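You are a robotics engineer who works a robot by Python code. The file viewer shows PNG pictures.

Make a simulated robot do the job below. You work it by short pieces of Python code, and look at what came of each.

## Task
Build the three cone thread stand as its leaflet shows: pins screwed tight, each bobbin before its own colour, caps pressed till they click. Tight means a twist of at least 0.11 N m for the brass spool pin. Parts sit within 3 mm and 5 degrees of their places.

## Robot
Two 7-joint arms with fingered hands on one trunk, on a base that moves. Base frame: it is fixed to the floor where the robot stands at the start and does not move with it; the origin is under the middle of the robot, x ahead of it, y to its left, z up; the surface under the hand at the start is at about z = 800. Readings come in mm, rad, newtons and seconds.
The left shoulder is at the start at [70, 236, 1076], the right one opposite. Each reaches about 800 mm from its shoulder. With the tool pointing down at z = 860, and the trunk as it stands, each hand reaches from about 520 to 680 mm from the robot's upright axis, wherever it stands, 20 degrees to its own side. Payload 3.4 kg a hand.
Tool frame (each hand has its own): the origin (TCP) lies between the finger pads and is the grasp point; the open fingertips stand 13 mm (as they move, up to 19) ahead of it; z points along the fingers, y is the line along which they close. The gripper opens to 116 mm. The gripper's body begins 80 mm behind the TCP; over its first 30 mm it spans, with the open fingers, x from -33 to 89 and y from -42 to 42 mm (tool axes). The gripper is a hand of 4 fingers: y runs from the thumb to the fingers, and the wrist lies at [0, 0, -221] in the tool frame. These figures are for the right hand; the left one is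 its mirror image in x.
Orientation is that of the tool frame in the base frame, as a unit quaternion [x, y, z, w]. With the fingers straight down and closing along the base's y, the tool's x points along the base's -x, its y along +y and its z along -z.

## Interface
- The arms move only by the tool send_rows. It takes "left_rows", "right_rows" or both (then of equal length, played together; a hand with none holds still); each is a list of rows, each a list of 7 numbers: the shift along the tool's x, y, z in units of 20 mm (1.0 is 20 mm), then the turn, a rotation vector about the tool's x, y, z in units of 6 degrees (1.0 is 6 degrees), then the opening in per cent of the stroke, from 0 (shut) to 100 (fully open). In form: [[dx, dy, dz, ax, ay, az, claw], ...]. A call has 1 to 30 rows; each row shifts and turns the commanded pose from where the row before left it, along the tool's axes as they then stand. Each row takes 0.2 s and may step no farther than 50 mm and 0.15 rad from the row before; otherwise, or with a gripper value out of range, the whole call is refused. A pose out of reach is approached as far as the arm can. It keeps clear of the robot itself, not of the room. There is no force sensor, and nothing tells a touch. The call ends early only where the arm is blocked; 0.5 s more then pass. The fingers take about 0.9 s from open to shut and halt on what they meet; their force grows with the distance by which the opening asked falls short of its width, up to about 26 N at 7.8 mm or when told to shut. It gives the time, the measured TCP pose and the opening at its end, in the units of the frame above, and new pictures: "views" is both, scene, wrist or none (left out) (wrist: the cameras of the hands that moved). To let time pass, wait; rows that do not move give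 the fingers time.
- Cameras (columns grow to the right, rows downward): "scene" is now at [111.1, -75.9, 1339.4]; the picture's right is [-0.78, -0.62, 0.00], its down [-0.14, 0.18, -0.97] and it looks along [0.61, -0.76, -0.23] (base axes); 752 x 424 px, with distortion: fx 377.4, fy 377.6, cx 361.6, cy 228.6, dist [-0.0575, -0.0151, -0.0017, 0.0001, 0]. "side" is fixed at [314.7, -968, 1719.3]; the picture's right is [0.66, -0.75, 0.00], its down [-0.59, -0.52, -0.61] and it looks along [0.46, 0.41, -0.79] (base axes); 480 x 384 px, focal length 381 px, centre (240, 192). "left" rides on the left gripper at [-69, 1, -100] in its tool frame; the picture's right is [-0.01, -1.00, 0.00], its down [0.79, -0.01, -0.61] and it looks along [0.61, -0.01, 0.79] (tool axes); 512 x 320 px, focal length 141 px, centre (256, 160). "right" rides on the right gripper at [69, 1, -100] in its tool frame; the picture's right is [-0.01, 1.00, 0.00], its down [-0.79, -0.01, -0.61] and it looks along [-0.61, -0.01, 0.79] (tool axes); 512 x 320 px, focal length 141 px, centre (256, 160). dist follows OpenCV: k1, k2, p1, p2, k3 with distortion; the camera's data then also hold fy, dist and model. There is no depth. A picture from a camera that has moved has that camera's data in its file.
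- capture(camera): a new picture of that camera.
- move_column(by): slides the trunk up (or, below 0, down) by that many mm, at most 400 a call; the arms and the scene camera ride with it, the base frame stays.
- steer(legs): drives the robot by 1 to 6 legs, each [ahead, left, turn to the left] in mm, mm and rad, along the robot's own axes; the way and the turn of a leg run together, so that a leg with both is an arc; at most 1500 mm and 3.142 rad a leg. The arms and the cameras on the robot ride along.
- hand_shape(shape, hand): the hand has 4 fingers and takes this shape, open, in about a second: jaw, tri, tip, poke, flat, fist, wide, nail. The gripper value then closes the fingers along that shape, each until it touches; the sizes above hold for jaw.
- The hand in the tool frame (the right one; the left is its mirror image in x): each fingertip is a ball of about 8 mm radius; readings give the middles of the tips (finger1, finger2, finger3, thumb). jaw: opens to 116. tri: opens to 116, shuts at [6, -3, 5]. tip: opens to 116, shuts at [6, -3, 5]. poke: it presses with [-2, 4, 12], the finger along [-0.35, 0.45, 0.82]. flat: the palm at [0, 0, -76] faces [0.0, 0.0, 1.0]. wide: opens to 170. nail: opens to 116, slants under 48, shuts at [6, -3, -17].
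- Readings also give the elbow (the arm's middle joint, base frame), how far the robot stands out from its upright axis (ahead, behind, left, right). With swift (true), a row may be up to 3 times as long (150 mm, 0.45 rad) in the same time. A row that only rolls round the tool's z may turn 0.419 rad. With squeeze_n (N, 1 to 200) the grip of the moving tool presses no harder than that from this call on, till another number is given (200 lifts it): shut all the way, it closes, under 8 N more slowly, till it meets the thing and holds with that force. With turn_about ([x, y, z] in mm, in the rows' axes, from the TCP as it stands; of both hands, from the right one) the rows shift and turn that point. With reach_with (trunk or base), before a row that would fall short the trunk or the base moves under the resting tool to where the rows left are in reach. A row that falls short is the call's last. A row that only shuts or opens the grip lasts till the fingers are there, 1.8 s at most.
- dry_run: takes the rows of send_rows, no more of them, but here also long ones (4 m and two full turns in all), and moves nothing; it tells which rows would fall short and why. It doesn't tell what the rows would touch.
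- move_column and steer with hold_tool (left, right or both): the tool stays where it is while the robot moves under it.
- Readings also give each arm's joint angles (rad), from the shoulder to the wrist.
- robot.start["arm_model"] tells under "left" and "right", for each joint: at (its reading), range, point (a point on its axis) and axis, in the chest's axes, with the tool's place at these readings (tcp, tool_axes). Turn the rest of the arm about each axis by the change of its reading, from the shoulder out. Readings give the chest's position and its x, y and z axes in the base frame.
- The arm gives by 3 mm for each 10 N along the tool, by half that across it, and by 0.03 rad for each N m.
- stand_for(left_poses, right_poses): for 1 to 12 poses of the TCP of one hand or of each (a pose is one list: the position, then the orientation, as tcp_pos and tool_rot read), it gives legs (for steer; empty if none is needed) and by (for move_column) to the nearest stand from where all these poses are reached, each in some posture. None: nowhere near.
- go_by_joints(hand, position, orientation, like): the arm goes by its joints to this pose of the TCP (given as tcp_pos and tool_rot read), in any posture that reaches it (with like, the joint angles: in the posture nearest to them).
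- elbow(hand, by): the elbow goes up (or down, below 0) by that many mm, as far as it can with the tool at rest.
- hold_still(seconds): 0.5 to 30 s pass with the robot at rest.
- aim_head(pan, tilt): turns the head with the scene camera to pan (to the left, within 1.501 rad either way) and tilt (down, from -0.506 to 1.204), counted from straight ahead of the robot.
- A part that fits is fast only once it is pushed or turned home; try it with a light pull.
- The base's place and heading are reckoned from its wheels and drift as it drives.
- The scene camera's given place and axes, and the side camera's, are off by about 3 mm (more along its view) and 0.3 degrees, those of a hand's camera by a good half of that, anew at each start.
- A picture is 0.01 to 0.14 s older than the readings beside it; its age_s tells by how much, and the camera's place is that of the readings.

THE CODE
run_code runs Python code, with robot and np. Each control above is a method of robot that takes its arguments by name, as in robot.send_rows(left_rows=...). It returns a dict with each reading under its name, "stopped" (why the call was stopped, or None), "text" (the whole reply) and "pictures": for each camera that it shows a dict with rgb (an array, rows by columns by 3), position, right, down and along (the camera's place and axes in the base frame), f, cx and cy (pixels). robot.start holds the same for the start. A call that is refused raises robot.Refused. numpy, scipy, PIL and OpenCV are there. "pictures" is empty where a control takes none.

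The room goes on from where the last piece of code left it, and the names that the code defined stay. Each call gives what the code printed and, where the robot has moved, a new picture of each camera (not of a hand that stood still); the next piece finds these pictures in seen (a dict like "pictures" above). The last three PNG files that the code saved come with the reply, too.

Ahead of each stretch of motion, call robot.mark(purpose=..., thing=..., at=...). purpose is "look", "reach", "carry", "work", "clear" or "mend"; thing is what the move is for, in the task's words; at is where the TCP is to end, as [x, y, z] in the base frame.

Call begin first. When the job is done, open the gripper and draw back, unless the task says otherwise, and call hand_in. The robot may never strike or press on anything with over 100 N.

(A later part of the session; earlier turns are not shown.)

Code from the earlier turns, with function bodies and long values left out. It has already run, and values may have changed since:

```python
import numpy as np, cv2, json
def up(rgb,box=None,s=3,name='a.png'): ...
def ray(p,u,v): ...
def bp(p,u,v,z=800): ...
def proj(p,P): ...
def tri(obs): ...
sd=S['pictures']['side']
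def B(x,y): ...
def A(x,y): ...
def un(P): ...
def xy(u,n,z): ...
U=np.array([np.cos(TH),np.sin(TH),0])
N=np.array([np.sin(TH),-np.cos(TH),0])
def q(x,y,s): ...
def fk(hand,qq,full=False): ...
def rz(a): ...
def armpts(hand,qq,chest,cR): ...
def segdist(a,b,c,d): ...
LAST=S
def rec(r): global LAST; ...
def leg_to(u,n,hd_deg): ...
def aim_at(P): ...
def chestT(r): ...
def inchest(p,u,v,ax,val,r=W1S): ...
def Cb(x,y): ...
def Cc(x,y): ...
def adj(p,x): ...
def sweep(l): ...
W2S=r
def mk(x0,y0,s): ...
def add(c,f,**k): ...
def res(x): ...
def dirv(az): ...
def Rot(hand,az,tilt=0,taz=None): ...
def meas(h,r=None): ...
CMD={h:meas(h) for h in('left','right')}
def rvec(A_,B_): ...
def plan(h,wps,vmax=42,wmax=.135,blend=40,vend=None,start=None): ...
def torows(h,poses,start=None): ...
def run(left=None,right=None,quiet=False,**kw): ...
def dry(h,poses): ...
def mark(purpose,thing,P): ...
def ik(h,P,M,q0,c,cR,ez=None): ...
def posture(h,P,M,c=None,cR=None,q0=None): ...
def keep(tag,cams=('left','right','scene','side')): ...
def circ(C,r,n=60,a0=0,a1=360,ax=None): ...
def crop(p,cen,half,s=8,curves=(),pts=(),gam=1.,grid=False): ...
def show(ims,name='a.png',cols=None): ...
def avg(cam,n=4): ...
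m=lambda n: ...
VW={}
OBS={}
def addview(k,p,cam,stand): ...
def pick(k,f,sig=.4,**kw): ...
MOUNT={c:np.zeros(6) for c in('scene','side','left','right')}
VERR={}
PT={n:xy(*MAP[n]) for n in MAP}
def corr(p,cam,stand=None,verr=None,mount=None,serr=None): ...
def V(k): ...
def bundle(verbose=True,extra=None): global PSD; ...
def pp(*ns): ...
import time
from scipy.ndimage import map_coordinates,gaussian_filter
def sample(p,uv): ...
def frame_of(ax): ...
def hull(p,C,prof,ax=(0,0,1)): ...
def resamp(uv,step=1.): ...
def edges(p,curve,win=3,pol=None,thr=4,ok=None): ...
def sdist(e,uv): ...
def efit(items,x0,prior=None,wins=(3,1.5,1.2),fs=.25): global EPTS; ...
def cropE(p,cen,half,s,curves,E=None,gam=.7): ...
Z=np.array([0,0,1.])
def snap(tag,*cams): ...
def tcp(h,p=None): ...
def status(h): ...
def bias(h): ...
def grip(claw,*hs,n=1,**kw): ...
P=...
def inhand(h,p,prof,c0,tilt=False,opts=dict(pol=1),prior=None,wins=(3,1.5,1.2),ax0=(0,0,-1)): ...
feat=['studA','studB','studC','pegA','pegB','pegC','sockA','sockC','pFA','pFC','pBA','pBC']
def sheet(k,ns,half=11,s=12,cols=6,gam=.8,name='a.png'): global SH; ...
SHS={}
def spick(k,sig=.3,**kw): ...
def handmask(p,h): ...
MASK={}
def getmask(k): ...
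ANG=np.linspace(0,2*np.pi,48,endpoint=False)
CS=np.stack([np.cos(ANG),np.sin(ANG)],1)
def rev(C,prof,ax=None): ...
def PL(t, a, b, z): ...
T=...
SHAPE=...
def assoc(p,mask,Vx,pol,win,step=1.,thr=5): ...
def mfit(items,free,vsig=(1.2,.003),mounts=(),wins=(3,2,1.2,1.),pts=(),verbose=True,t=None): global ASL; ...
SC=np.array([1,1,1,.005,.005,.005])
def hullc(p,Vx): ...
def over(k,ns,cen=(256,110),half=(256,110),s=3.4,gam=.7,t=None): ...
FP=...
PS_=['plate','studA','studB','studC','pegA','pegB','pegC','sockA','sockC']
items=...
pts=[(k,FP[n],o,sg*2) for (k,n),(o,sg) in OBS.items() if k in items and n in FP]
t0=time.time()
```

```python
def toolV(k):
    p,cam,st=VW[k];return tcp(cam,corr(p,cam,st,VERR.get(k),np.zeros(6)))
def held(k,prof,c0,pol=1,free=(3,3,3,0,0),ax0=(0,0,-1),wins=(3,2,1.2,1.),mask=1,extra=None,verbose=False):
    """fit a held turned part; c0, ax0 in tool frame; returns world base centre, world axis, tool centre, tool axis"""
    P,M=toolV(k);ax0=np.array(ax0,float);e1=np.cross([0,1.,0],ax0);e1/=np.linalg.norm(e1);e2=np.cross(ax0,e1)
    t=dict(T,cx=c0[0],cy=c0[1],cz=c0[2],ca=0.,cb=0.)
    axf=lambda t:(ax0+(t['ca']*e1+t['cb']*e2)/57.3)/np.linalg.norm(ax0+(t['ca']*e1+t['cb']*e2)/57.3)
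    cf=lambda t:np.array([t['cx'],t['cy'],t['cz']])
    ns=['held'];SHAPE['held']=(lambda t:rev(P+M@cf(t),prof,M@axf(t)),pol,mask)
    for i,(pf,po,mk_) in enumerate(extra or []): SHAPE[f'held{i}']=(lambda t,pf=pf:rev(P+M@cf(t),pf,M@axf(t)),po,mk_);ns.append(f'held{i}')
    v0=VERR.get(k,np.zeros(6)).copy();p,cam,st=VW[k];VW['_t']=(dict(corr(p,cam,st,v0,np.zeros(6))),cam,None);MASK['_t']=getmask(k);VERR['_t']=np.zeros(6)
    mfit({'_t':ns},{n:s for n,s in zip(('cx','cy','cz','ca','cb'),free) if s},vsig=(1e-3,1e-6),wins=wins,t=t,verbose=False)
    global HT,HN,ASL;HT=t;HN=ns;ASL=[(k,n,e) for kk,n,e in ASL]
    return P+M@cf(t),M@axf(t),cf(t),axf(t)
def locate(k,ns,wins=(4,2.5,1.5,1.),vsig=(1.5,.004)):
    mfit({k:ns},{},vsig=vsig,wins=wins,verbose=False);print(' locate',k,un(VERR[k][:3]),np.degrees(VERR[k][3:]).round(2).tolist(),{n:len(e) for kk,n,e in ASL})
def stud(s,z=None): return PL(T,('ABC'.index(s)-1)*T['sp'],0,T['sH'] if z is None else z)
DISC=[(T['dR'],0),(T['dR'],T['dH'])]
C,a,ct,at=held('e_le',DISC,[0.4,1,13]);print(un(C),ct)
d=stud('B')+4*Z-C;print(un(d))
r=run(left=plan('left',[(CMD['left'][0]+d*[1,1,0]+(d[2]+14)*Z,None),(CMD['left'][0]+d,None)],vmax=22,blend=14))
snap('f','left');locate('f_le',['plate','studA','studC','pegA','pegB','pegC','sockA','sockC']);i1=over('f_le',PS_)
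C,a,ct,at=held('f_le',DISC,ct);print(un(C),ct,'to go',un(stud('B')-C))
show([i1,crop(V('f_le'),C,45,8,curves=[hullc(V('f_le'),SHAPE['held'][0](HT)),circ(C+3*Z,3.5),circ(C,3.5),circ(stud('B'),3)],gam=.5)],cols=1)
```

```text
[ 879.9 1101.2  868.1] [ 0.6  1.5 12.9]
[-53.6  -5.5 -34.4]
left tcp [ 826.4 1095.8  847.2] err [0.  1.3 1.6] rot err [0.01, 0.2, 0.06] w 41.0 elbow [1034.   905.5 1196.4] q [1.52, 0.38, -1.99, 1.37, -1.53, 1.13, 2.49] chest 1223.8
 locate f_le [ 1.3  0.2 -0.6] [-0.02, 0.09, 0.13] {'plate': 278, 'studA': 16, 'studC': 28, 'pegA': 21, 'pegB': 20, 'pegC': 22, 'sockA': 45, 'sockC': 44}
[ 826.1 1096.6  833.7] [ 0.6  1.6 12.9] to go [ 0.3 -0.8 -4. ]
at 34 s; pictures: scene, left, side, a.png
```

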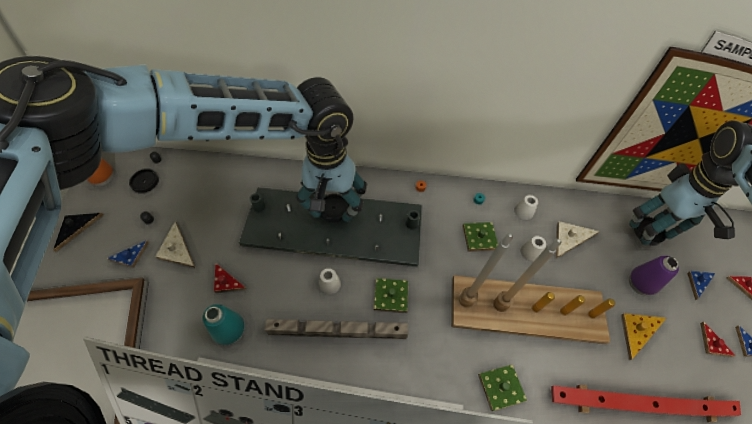

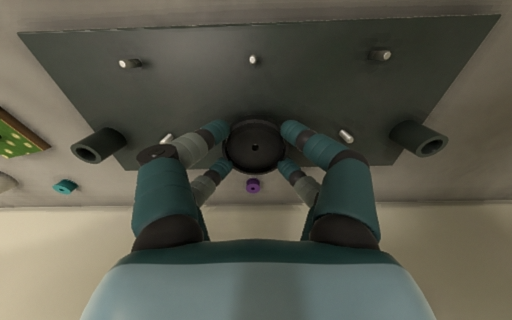

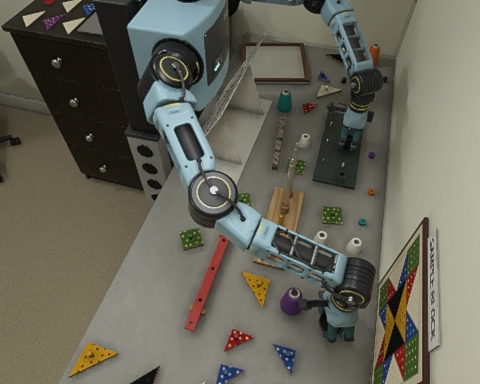

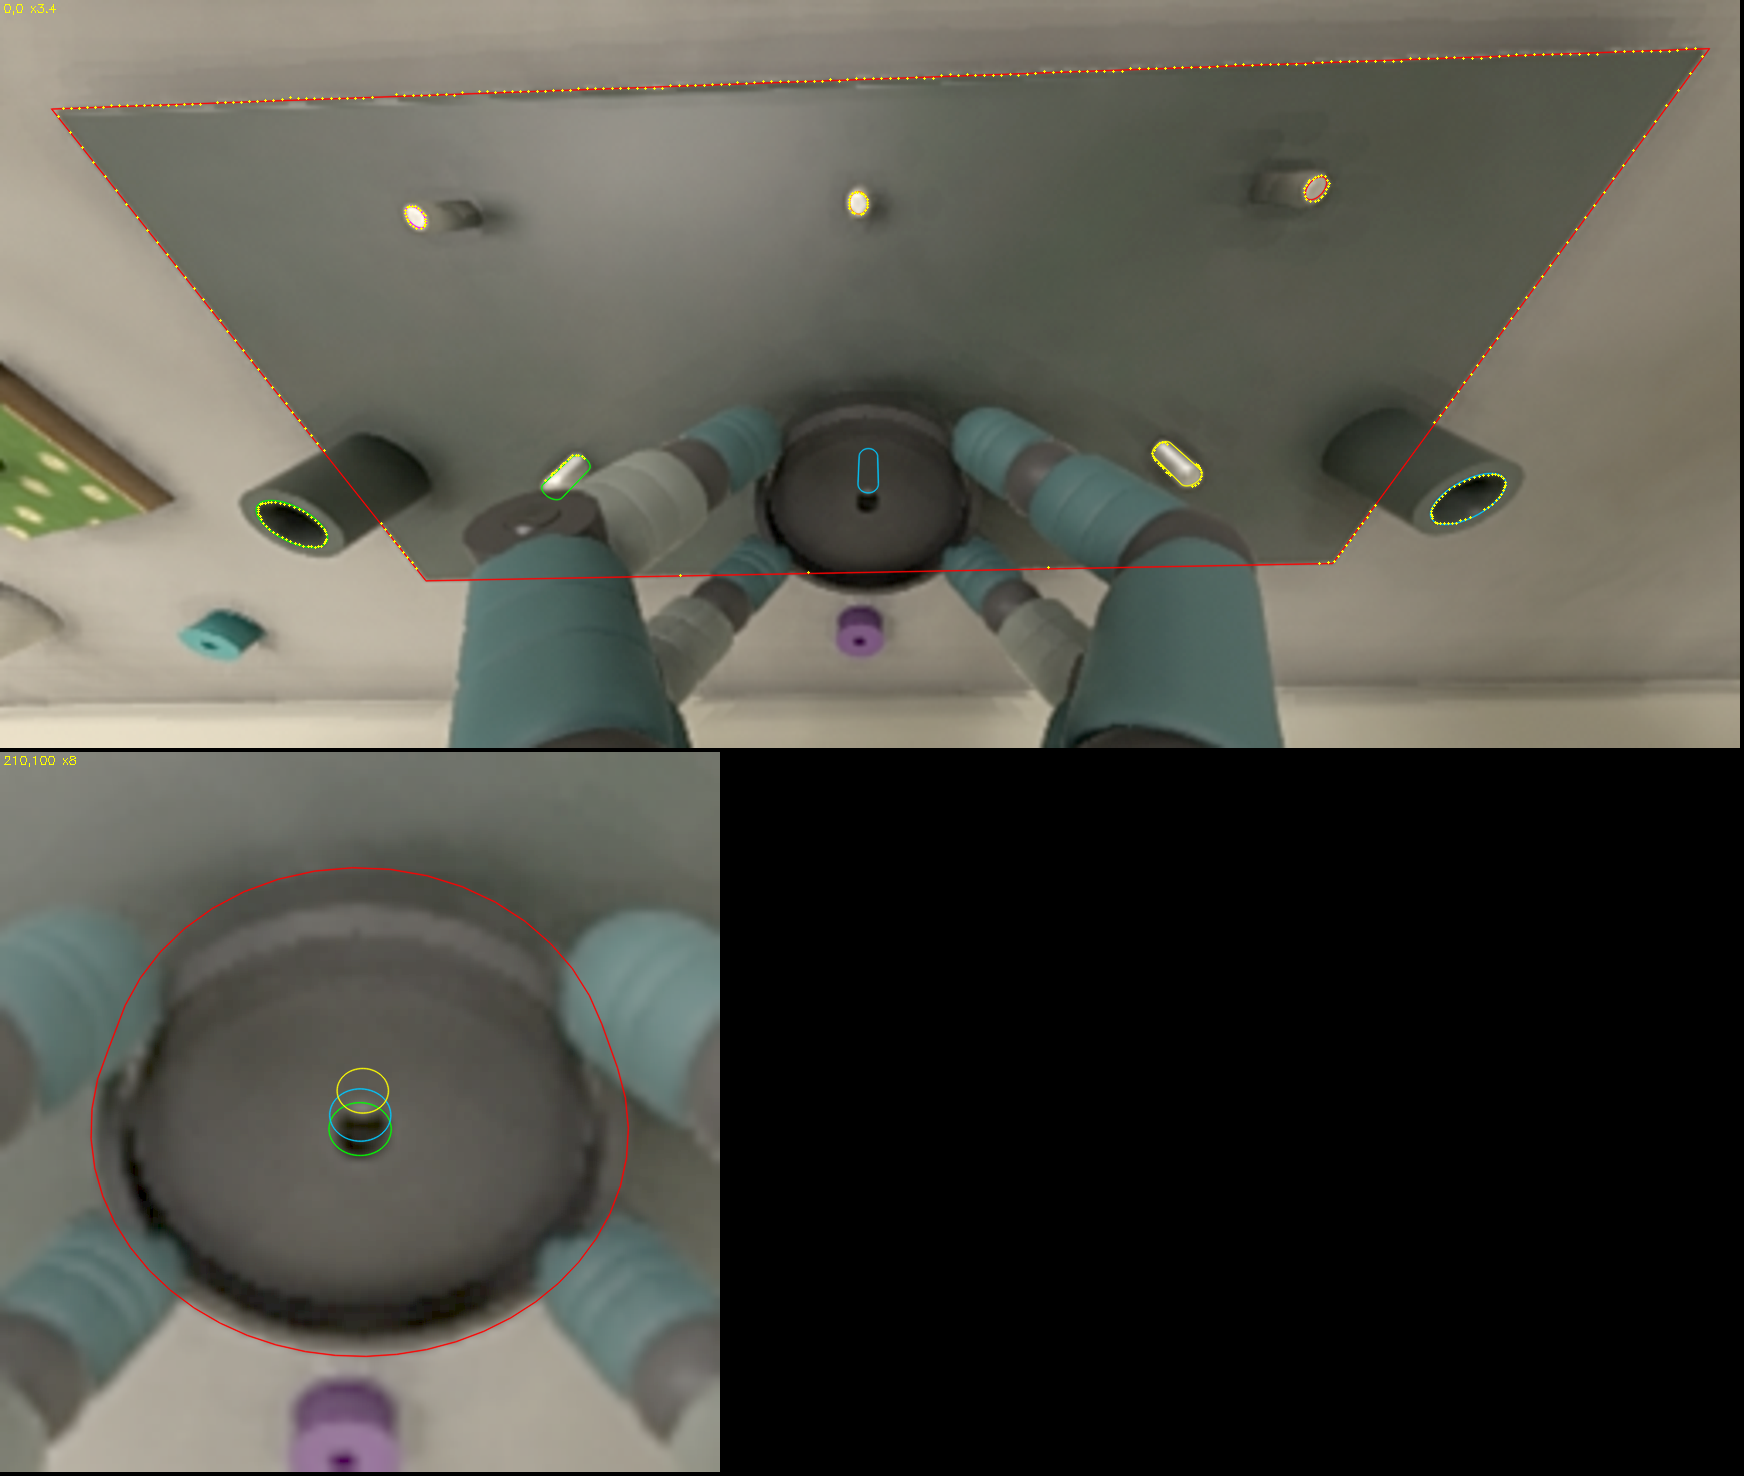

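```python
def nudge(h,d,vmax=4,claw=None,**kw): return run(**{h:plan(h,[(CMD[h][0]+np.array(d),None,claw)],vmax=vmax)},**kw)
d=stud('B')-C
p0=CMD['left'][0]+d*[1,1,0]
r=run(left=plan('left',[(p0-2*Z,None),(p0-8.5*Z,None)],vmax=2.5,blend=.5))
def discchk(tag,h,s,ns):
    global ct
    snap(tag,h);k=tag+'_'+h[:2];locate(k,ns)
    C,a,ct,at=held(k,DISC,ct);print('disc',un(C),ct,'to go',un(stud(s)-C))
    show([crop(V(k),C,40,9,gam=.5),crop(V(k),C,40,9,curves=[hullc(V(k),SHAPE['held'][0](HT)),circ(C+3*Z,3.5),circ(C,3.5),circ(stud(s),3)],gam=.5)]);return C
NS=['plate','studA','studC','pegA','pegB','pegC','sockA','sockC']
C=discchk('g','left','B',NS)
```

```text
left tcp [ 827.5 1095.3  837. ] err [ 0.8  1.6 -0. ] rot err [0.02, 0.12, -0.02] w 41.0 elbow [1032.3  909.6 1191.5] q [1.5, 0.37, -2.0, 1.35, -1.54, 1.11, 2.49] chest 1223.8
 locate g_le [ 0.3 -0.1  0.5] [-0.09, 0.08, 0.04] {'plate': 297, 'studA': 3, 'studC': 14, 'pegA': 23, 'pegB': 22, 'pegC': 21, 'sockA': 45, 'sockC': 44}
disc [ 826.1 1095.7  824.9] [ 0.5  1.6 12.8] to go [0.3 0.1 4.8]
at 35 s; pictures: scene, left, side, a.png
```

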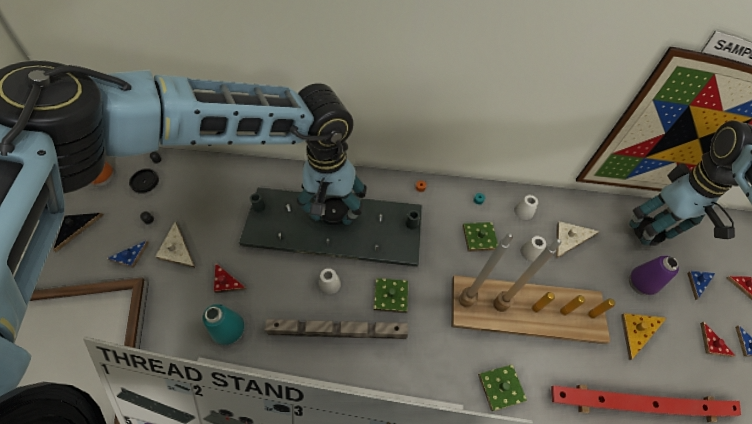

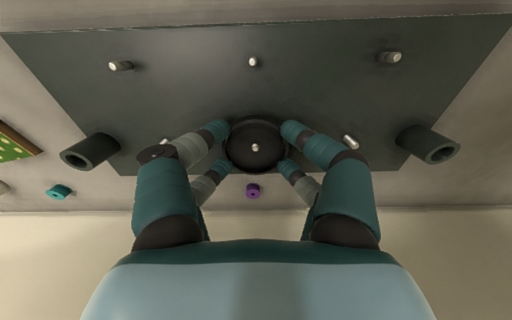

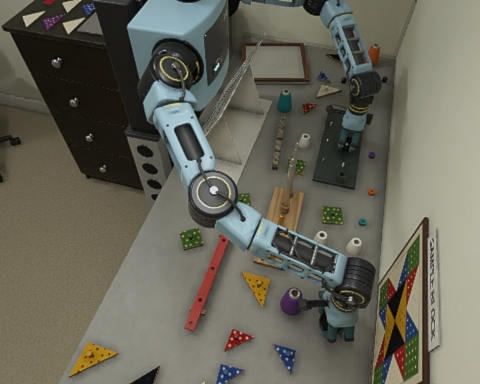

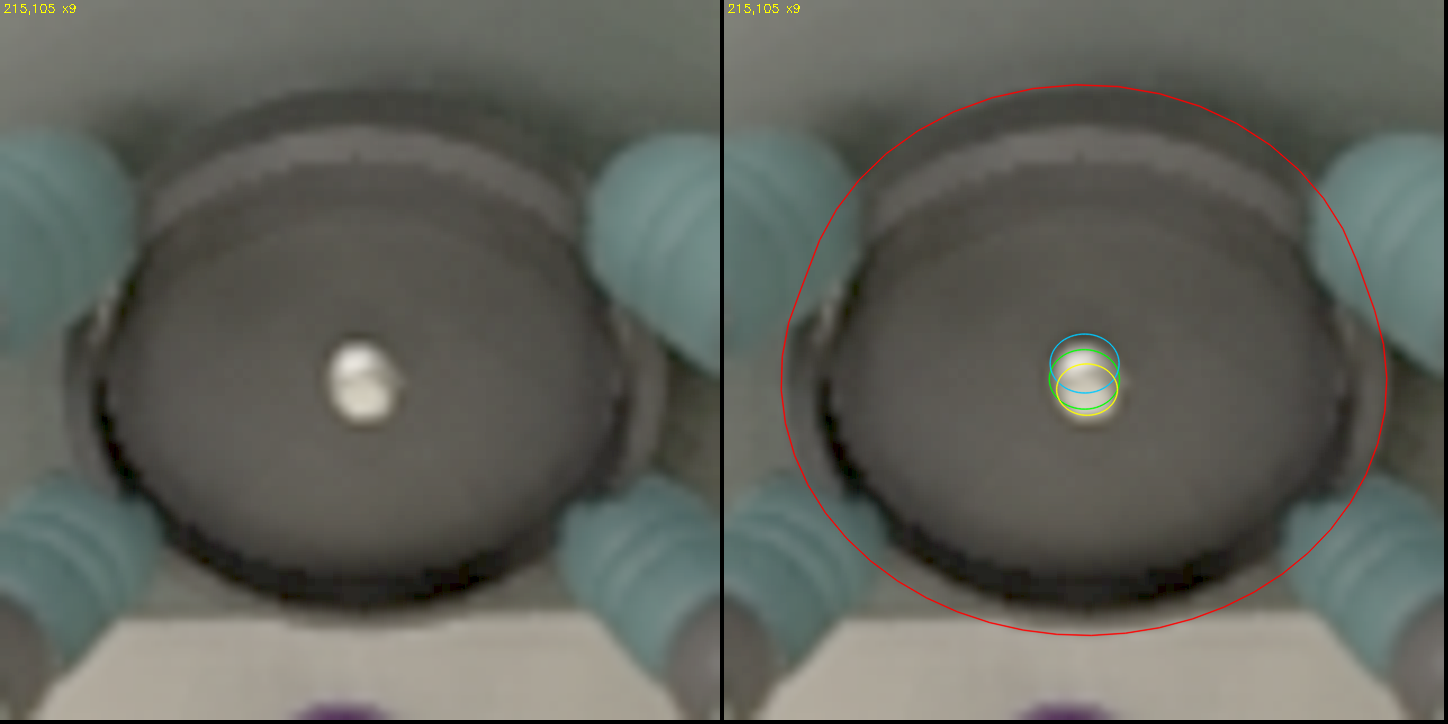

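```python
r=nudge('left',-(C[2]-T['zt']-T['pH']+.2)*Z,vmax=5)
mark('clear','disc',CMD['left'][0])
r=grip(52,'left')
D1=xy(T['h1u'],T['h1n'],0)
for tl in(2,3,4,5,6):
    M=Rot('left',211,tl);G=D1+(T['zt']+9.3)*Z-M@[0,0,4.5]
    ps=plan('left',[(CMD['left'][0]+55*Z,None),(xy(1150,1110,900),M),(G+40*Z,None),(G,None)],blend=30)
    print(tl,un(G),dry('left',ps).split('\n')[0])
ps=plan('right',[(CMD['right'][0]+75*Z,None),(xy(500,1125,915),Rot('right',195)),(xy(680,1110,895),Rot('right',185)),(xy(738,1096,850),Rot('right',180))],blend=50)
print(dry('right',ps))
```

```text
left tcp [ 826.2 1095.9  828.4] err [-0.5  2.2  2.7] rot err [0.08, 0.12, 0.04] w 41.4 elbow [1032.2  907.7 1186.6] q [1.48, 0.36, -2.0, 1.33, -1.55, 1.1, 2.48] chest 1223.8
left tcp [ 827.5 1094.7  827.6] err [0.8 1.  1.9] rot err [0.12, 0.07, 0.05] w 60.8 elbow [1032.2  907.7 1186.6] q [1.48, 0.36, -2.0, 1.33, -1.55, 1.1, 2.48] chest 1223.8
2 [1237.1 1132.7  815.1] left hand would fall short: row 14, 15 (row 14: the arm is stretched; short by 6.0 mm and 0.0 rad; the last pose is in reach with the trunk moved by -50.0 mm; with reach_with the robot looks for a place from which the rows are in reach)
3 [1237.1 1132.6  815.1] left hand would fall short: row 15 (row 15: the arm is stretched; short by 8.0 mm and 0.0 rad; the last pose is in reach with the trunk moved by -50.0 mm; with reach_with the robot looks for a place from which the rows are in reach)
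4 [1237.1 1132.5  815.1] every row is in reach
5 [1237.  1132.5  815.1] every row is in reach
6 [1237.  1132.4  815.1] every row is in reach
every row is in reach
right fingertips at the last pose, as now bent (base frame): [[1147.0, -656.0, 846.0], [1164.0, -690.0, 845.0], [1112.0, -714.0, 846.0], [1096.0, -680.0, 846.0]]
at 39 s; pictures: scene, left, side
```

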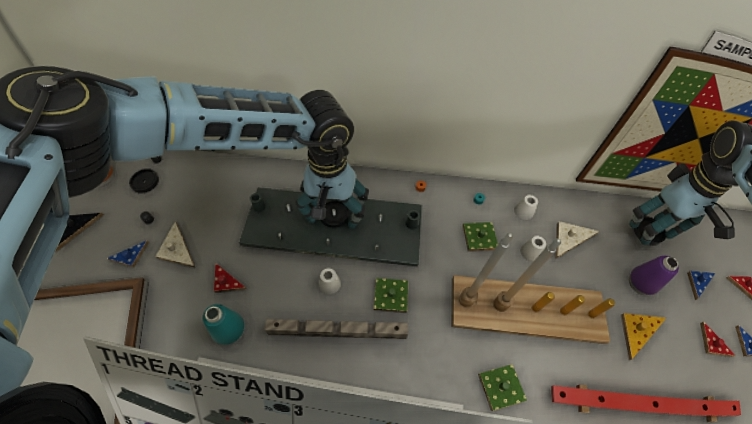

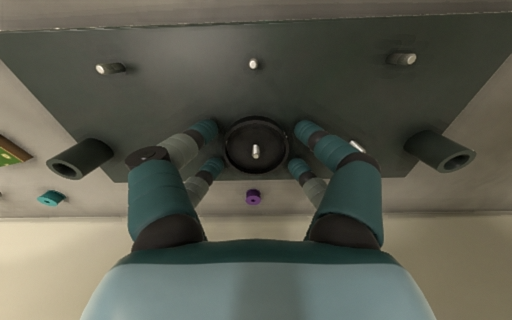

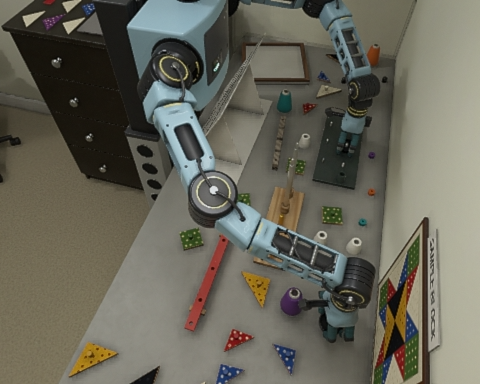

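```python
M1=Rot('left',211,4.5);G=D1+(T['zt']+9.3)*Z-M1@[0,0,4.5]
mark('reach','far disc',G)
pl_=plan('left',[(CMD['left'][0]+55*Z,None,54),(xy(1150,1110,895),M1,62),(G+50*Z,None),(G+20*Z,None,60)],blend=30)
pr_=plan('right',[(CMD['right'][0]+75*Z,None),(xy(500,1125,915),Rot('right',195)),(xy(660,1110,895),Rot('right',185)),(xy(700,1104,880),Rot('right',180))],blend=50,vmax=38)
r=run(left=pl_,right=pr_)
snap('h','left','right')
SHAPE['discB']=(lambda t:rev(PL(t,0,0,t['pH']),[(t['dR'],0),(t['dR'],t['dH'])]),1)
locate('h_ri',['plate','studA','studC','pegA','pegB','pegC','sockA','sockC']);i1=over('h_ri',PS_)
Cr,a,ctr,at=held('h_ri',DISC,[0.2,1,15.4]);print(un(Cr),ctr)
P,M=toolV('h_le');C,a,ct,at=held('h_le',DISC,M.T@(D1+T['zt']*Z-P),ax0=M.T@Z);print('disc1',un(C),ct)
show([i1,cropE(V('h_le'),C,45,7,[hullc(V('h_le'),SHAPE['held'][0](HT))],ASL[0][2],.55)],cols=1)
```

```text
left tcp [1238.7 1134.5  835.3] err [1.7 2.  0.2] rot err [0.04, 0.09, -0.18] w 69.1 elbow [1131.5  846.2 1168.2] q [1.35, 0.78, -1.9, 0.61, -1.28, 1.09, 1.87] chest 1225.3
right tcp [ 700.7 1104.2  880.1] err [0.7 0.2 0.1] rot err [0.09, -0.14, 0.1] w 0.0 elbow [ 456.5  919.8 1111.1] q [1.12, 0.21, -1.3, 1.24, 1.09, -1.58, -0.56] chest 1225.3
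 locate h_ri [ 0.4  0.2 -0.3] [0.06, -0.07, 0.08] {'plate': 211, 'studA': 24, 'studC': 42, 'pegA': 16, 'pegB': 13, 'pegC': 11, 'sockA': 16}
Traceback (most recent call last):
  File "code31", line 10, in <module>
    Cr,a,ctr,at=held('h_ri',DISC,[0.2,1,15.4]);print(un(Cr),ctr)
                ~~~~^^^^^^^^^^^^^^^^^^^^^^^^^^
  File "code28", line 13, in held
    mfit({'_t':ns},{n:s for n,s in zip(('cx','cy','cz','ca','cb'),free) if s},vsig=(1e-3,1e-6),wins=wins,t=t,verbose=False)
    ~~~~^^^^^^^^^^^^^^^^^^^^^^^^^^^^^^^^^^^^^^^^^^^^^^^^^^^^^^^^^^^^^^^^^^^^^^^^^^^^^^^^^^^^^^^^^^^^^^^^^^^^^^^^^^^^^^^^^^^
  File "code26", line 85, in mfit
    r=f(x);Jm=np.stack([(f(x+.01*v)-r)/.01 for v in np.eye(len(x))],1);dx=np.zeros(len(x));ne=len(r)-2*len(pts)
  File "code26", line 84, in f
    return np.concatenate(r)
           ~~~~~~~~~~~~~~^^^
ValueError: need at least one array to concatenate
at 44 s; pictures: scene, right, left, side
```

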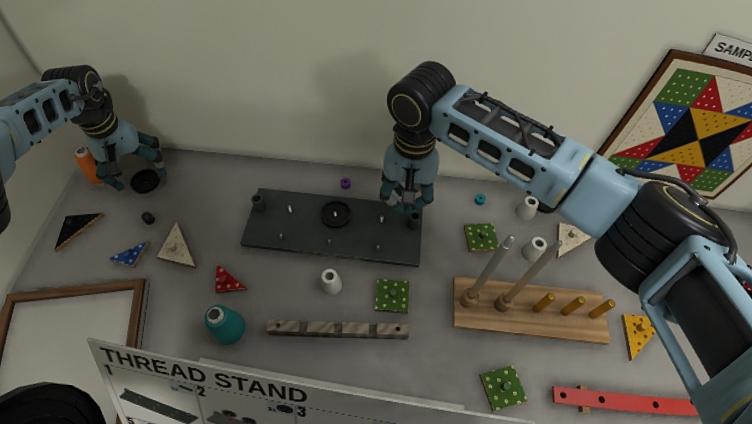

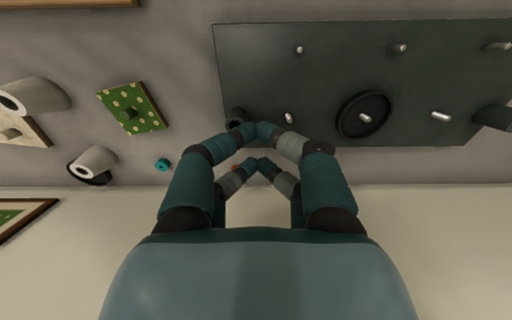

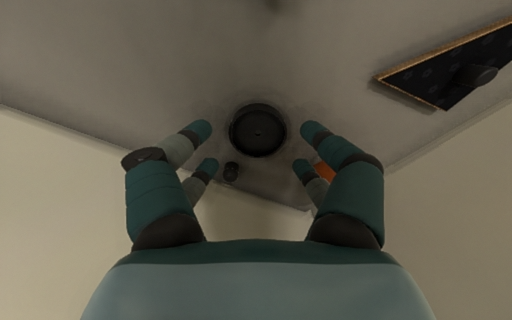

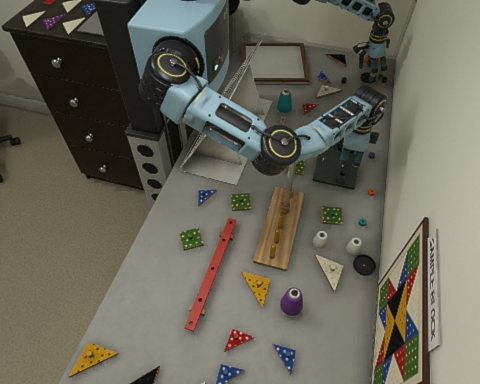

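```python
snap('h','side','scene')
a=dict(sd);b=V('h_si')
show([crop(a,(330,270),(65,65),6),crop(b,(330,270),(65,65),6),crop(V('h_ri'),(70,150),(65,65),6,gam=.6)])
```

```text
at 44 s; pictures: none, as the robot has not moved
```

View /workdir/runs/start0/a.png

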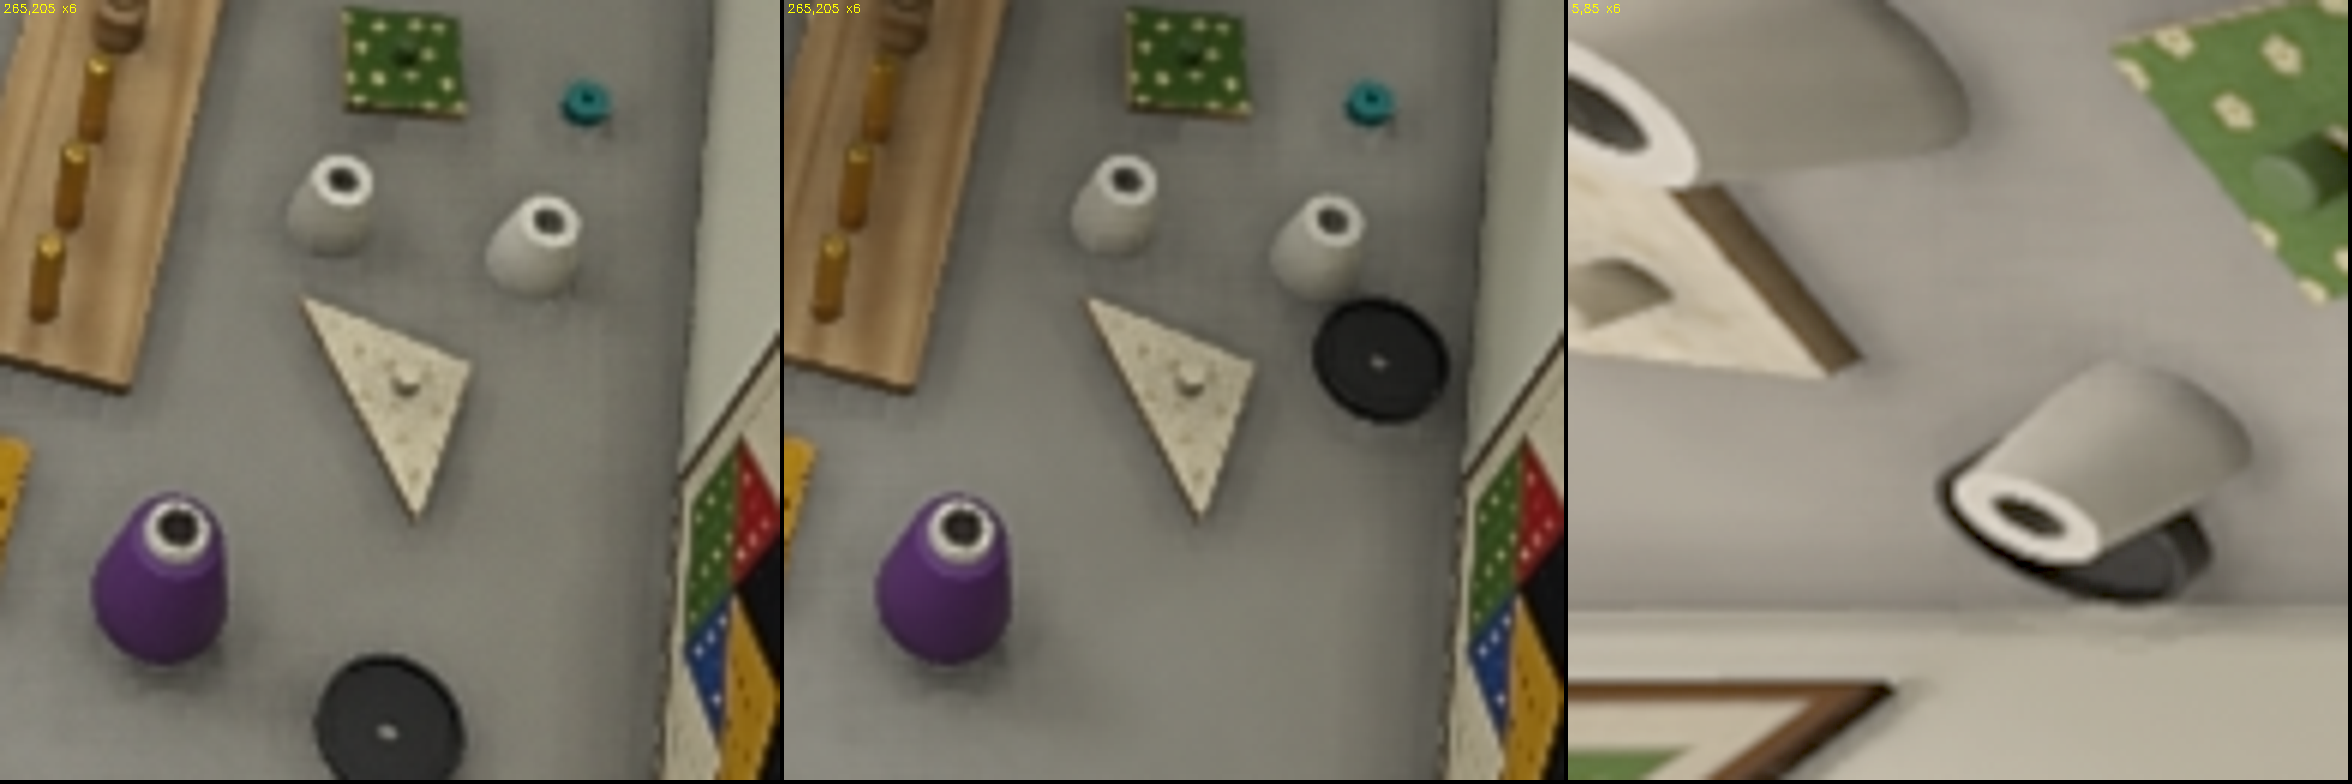

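```python
P,M=toolV('h_le');C,a,ct,at=held('h_le',DISC,M.T@(D1+T['zt']*Z-P),ax0=M.T@Z);print('disc1',un(C),ct,'tool',un(P))
i0=cropE(V('h_le'),C,45,7,[hullc(V('h_le'),SHAPE['held'][0](HT))],ASL[0][2],.55)
VERR['h_si']=VERR['sd'].copy();VW['h_si']=(VW['h_si'][0],'side','sw')
print(un(bp(V('h_si'),265+(1378-784)/6,205+362/6,803)),un(bp(V('sd'),265+387/6,205+732/6,803)))
g=bp(V('h_si'),265+(1378-784)/6,205+362/6,803);T['h3u'],T['h3n']=un(g)[:2]
mfit({'h_si':['disc3'],'h_ri':['plate','pegA','pegB','pegC','studC','disc3']},dict(h3u=3,h3n=3),vsig=(.7,.003))
print('wall',[un(bp(V('h_ri'),5+(x_-1568)/6,85+y_/6,T['zt'])) for x_,y_ in[(1700,610),(2300,603)]],'frame corner',un(bp(V('h_ri'),5+(1895-1568)/6,85+690/6,820)))
show([i0,over('h_ri',['disc3'],cen=(90,170),half=(45,45),s=7)])
```

```text
disc1 [1239.5 1133.8  800.2] [-3. -1. 35.] tool [1238.7 1134.5  835.3]
[ 416.2 1195.4  803. ] [ 229.1 1132.1  803. ]
med 0.144 n 423 h3u=418.92±0.72 h3n=1194.71±0.50
  verr h_si [ 0.1 -0.   0. ] [0.1, -0.12, 0.06]
  verr h_ri [ 0.8 -0.1  0. ] [-0.1, -0.01, 0.09]
wall [array([ 263.5, 1233.7,  801.3]), array([ 456.3, 1231.8,  801.3])] frame corner [ 332.7 1250.   820. ]
at 44 s; pictures: a.png
```

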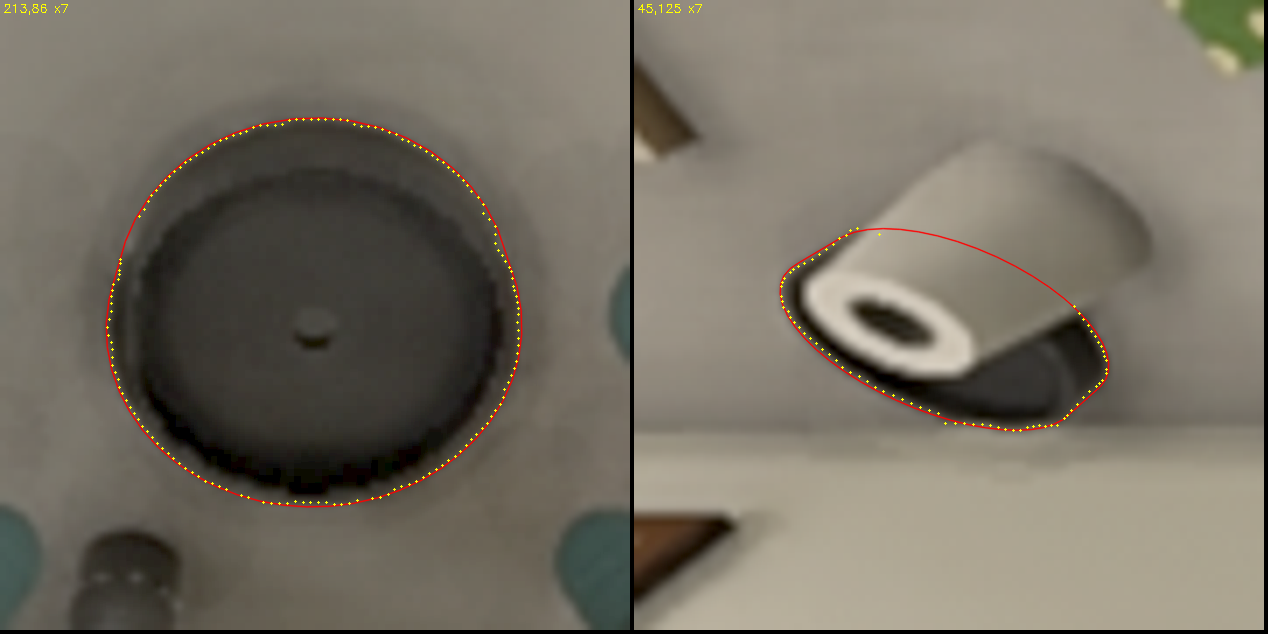

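```python
d=(C-P)*[1,1,0];p0=CMD['left'][0]+d-dirv(31)*.8
mark('reach','far disc',p0-20.5*Z)
r=run(left=plan('left',[(p0-12*Z,None,55),(p0-20.5*Z,None,52)],vmax=10))
r=grip(41,'left')
mark('work','far disc',p0-dirv(31)*20-23*Z)
r=run(left=plan('left',[(p0-dirv(31)*20-23.2*Z,Rot('left',211))],vmax=8))
r=grip(0,'left',squeeze_n=10)
snap('i','left');C,a,ct,at=held('i_le',DISC,[0.5,1.5,13]);print('disc1',un(C),ct,LAST['left_fingertips'])
mark('carry','disc onto the left stud',stud('C'))
r=nudge('left',20*Z,vmax=10)
snap('j','left');C,a,ct,at=held('j_le',DISC,ct);print('disc1',un(C),ct,LAST['left_fingertips'])
show([cropE(V('j_le'),C,50,7,[hullc(V('j_le'),SHAPE['held'][0](HT))],ASL[0][2],.55)],cols=1)
```

```text
left tcp [1237.3 1132.4  815.4] err [-0.1  1.2  0.8] rot err [-0.01, -0.05, -0.14] w 59.7 elbow [1117.9  855.4 1154.3] q [1.28, 0.72, -1.87, 0.48, -1.24, 1.07, 1.81] chest 1225.3
left tcp [1237.4 1132.5  815.6] err [-0.1  1.3  0.9] rot err [0.03, -0.02, -0.13] w 48.4 elbow [1117.9  855.4 1154.3] q [1.28, 0.72, -1.87, 0.49, -1.24, 1.07, 1.81] chest 1225.3
left tcp [1227.4 1116.3  813.9] err [0.3 2.2 1.9] rot err [0.04, 0.06, -0.04] w 47.9 elbow [1123.4  850.  1157.5] q [1.28, 0.74, -1.88, 0.53, -1.23, 1.13, 1.82] chest 1225.4
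left tcp [1227.  1115.9  813.9] err [-0.2  1.9  2. ] rot err [-0.02, 0.01, -0.04] w 41.7 elbow [1123.4  850.  1157.5] q [1.28, 0.74, -1.88, 0.53, -1.23, 1.13, 1.82] chest 1226.2
disc1 [1226.4 1117.2  801.9] [ 0.8  1.1 12. ] [[-18.7, 28.3, 4.6], [19.8, 30.3, 3.9], [19.4, -28.7, 4.0], [-19.4, -28.5, 4.2]]
left tcp [1226.9 1115.4  833.2] err [-0.2  1.4  1.3] rot err [-0.07, 0.12, -0.04] w 41.8 elbow [1135.8  841.5 1170.9] q [1.35, 0.81, -1.89, 0.65, -1.27, 1.15, 1.88] chest 1225.4
disc1 [1226.6 1116.8  821. ] [ 1.   1.  12.2] [[-18.7, 28.3, 4.6], [19.8, 30.3, 3.9], [19.4, -28.7, 4.0], [-18.9, -26.4, 3.6]]
at 50 s; pictures: scene, left, side, a.png
```

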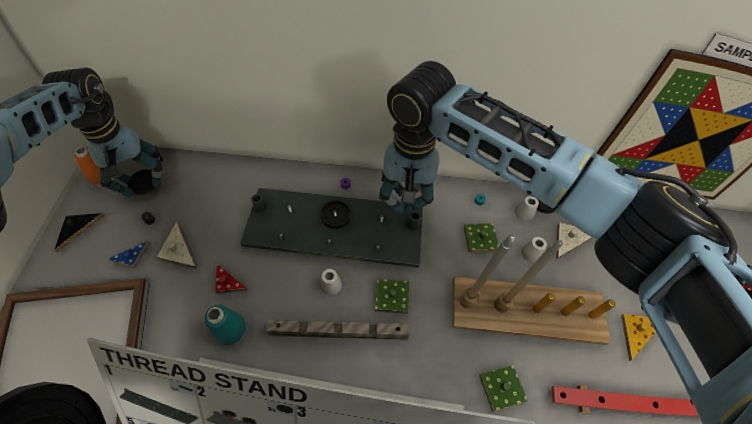

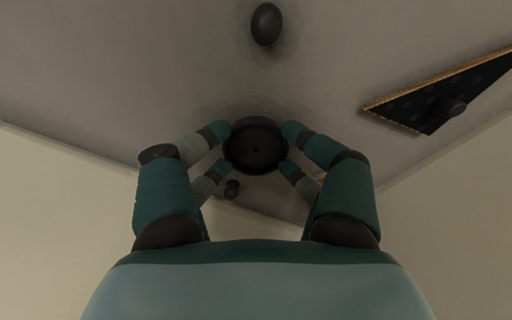

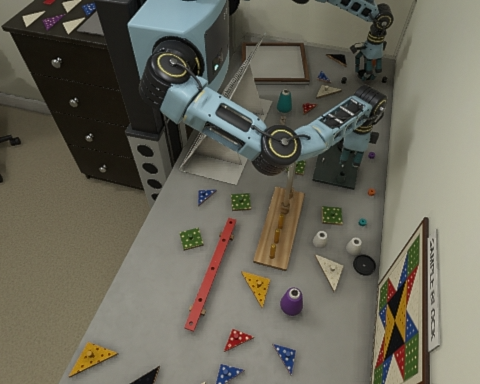

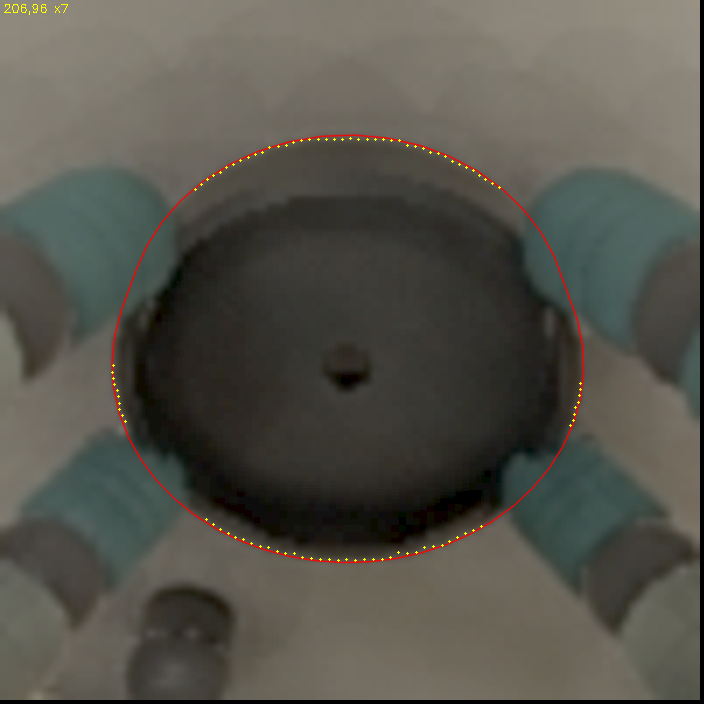

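```python
def hover_for(h,target,ct,M,b=None):
    return target-M@np.array(ct)+(np.zeros(3) if b is None else b)
BL=xy(-.3,-1.3,-1.2)
M=Rot('left',180);G=hover_for('left',stud('C')+4.5*Z,ct,M,BL)
mark('carry','disc onto the left stud',G)
pl_=plan('left',[(xy(1200,1112,874),None),(G*[1,1,0]+874*Z,M),(G,None)],blend=22,vmax=34)
pr_=plan('right',[(xy(560,1125,915),Rot('right',176,8),50),(xy(419,1168,885),Rot('right',172,15),100)],blend=50,vmax=34)
r=run(left=pl_,right=pr_)
NS=['plate','studA','pegA','pegB','pegC','sockA','sockC']
C=discchk('k','left','C',NS)
show([over('k_le',PS_)],'b.png')
```

```text
left tcp [ 914.8 1095.6  845.6] err [0.1 2.4 0.4] rot err [0.21, 0.31, -0.02] w 41.0 elbow [1092.2  885.  1205.1] q [1.54, 0.6, -2.03, 1.45, -1.54, 1.09, 2.39] chest 1224.8
right tcp [ 418.4 1167.6  885.9] err [-0.6 -0.4  0.9] rot err [-0.08, 0.25, -0.17] w 115.9 elbow [ 285.2  841.2 1134.2] q [1.02, 0.91, -1.19, 1.51, 1.07, -1.29, -0.82] chest 1224.8
 locate k_le [ 0.4 -0.2  0.8] [-0.15, 0.12, 0.02] {'plate': 212, 'studA': 49, 'pegB': 22, 'pegC': 19}
disc [ 914.  1096.9  834.1] [ 1.2  1.1 12.3] to go [ 0.1 -1.4 -4.4]
at 55 s; pictures: scene, right, left, side, a.png, b.png
```

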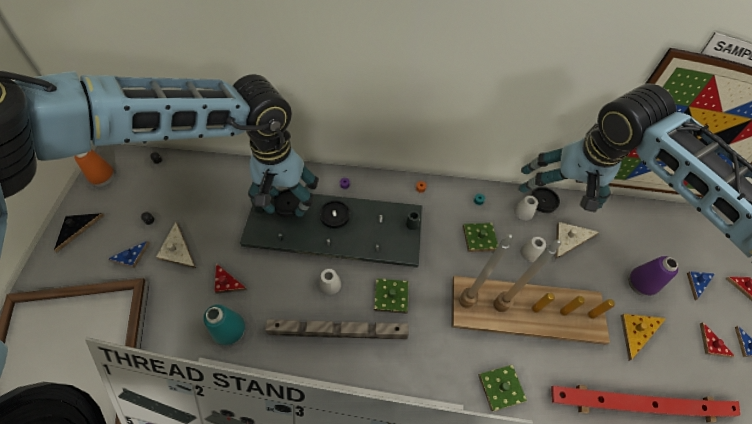

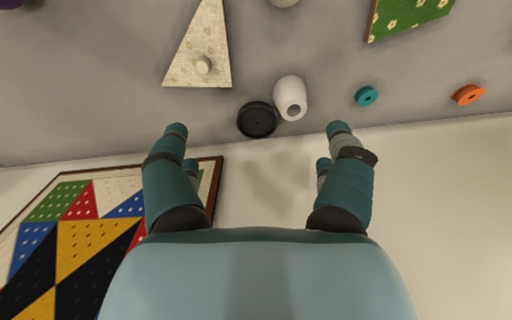

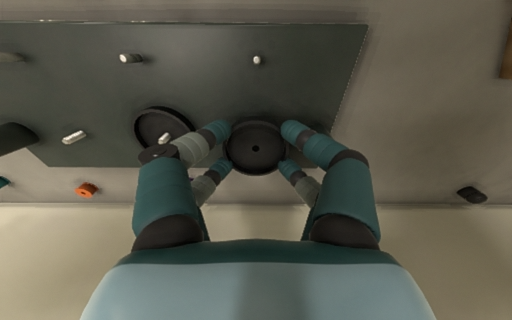

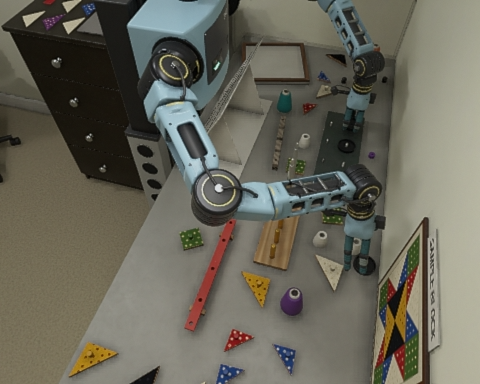

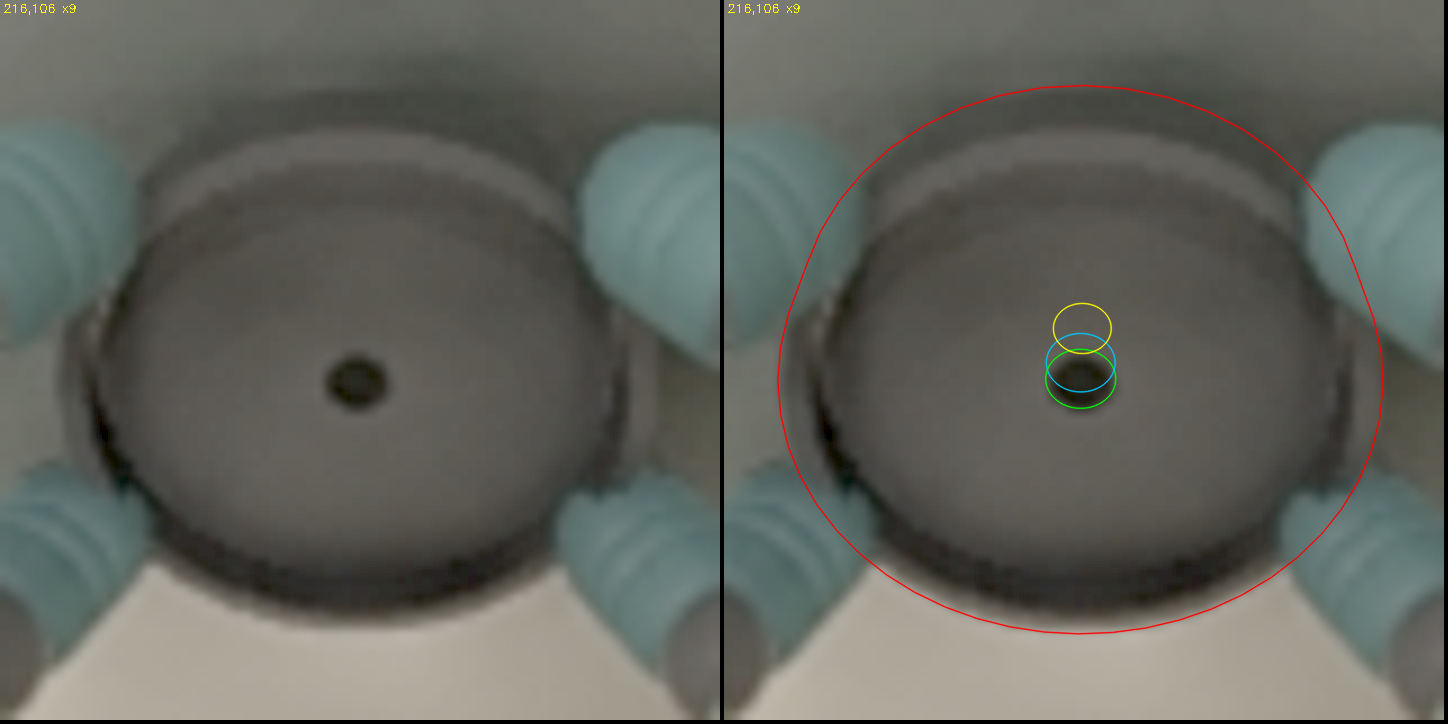

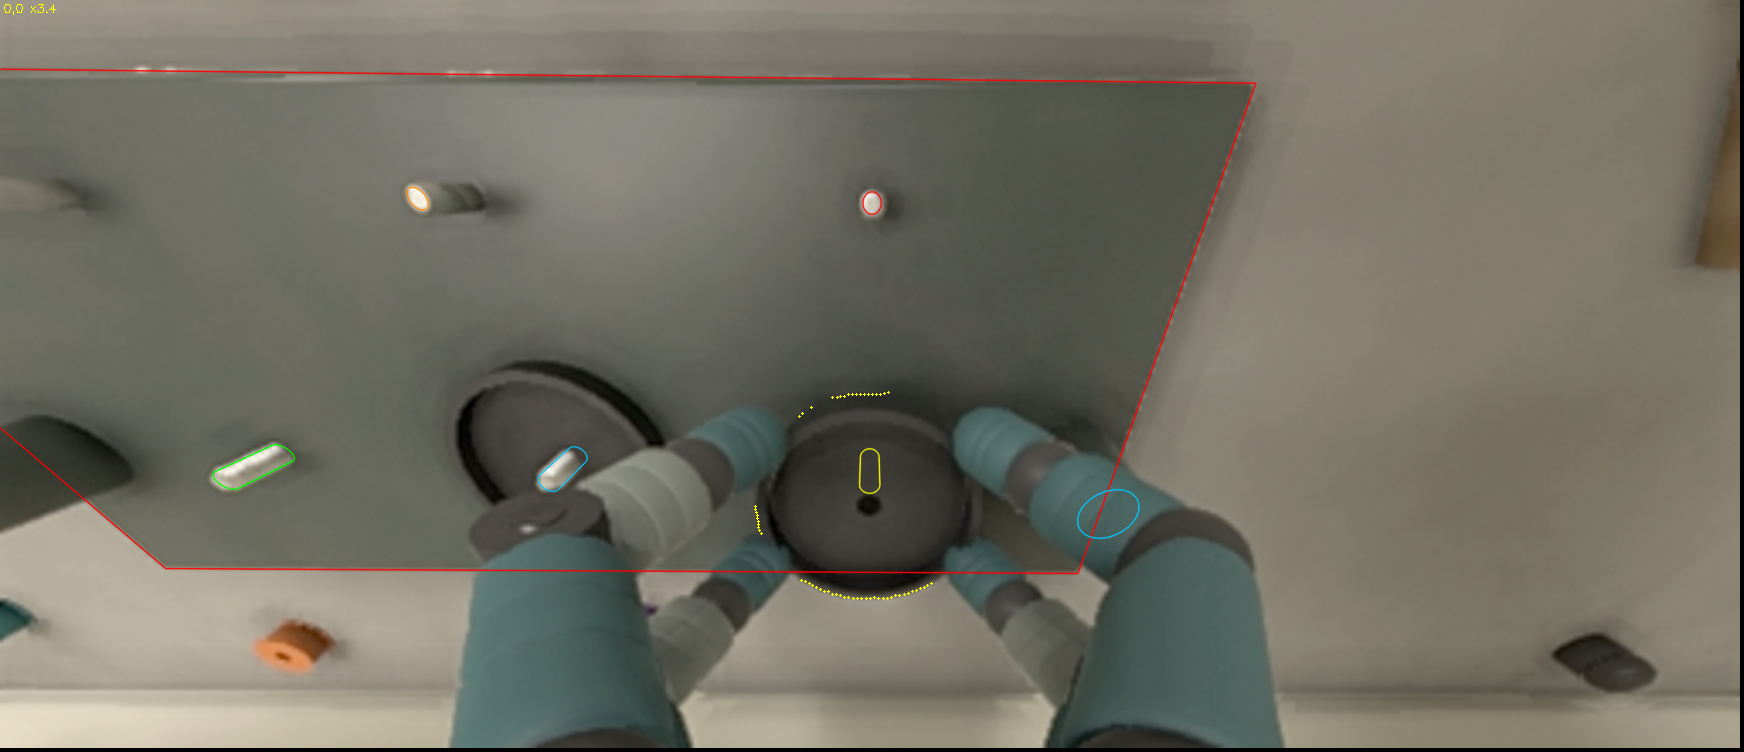

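```python
d=stud('C')-C;p0=CMD['left'][0]+d*[1,1,0]
r=run(left=plan('left',[(p0-2*Z,None),(p0-9*Z,None)],vmax=2.5,blend=.5))
C=discchk('l','left','C',NS)
```

```text
left tcp [ 915.4 1092.3  837.2] err [0.5 0.5 1. ] rot err [0.14, 0.16, 0.09] w 40.6 elbow [1089.9  883.2 1203.5] q [1.53, 0.6, -2.03, 1.45, -1.56, 1.08, 2.39] chest 1224.8
 locate l_le [ 0.4  0.1 -0.1] [-0.3, -0.06, 0.13] {'plate': 229, 'studA': 48, 'pegB': 23, 'pegC': 22}
disc [ 914.8 1094.2  825.5] [ 1.1  1.1 12. ] to go [-0.7  1.3  4.2]
at 56 s; pictures: scene, left, side, a.png
```

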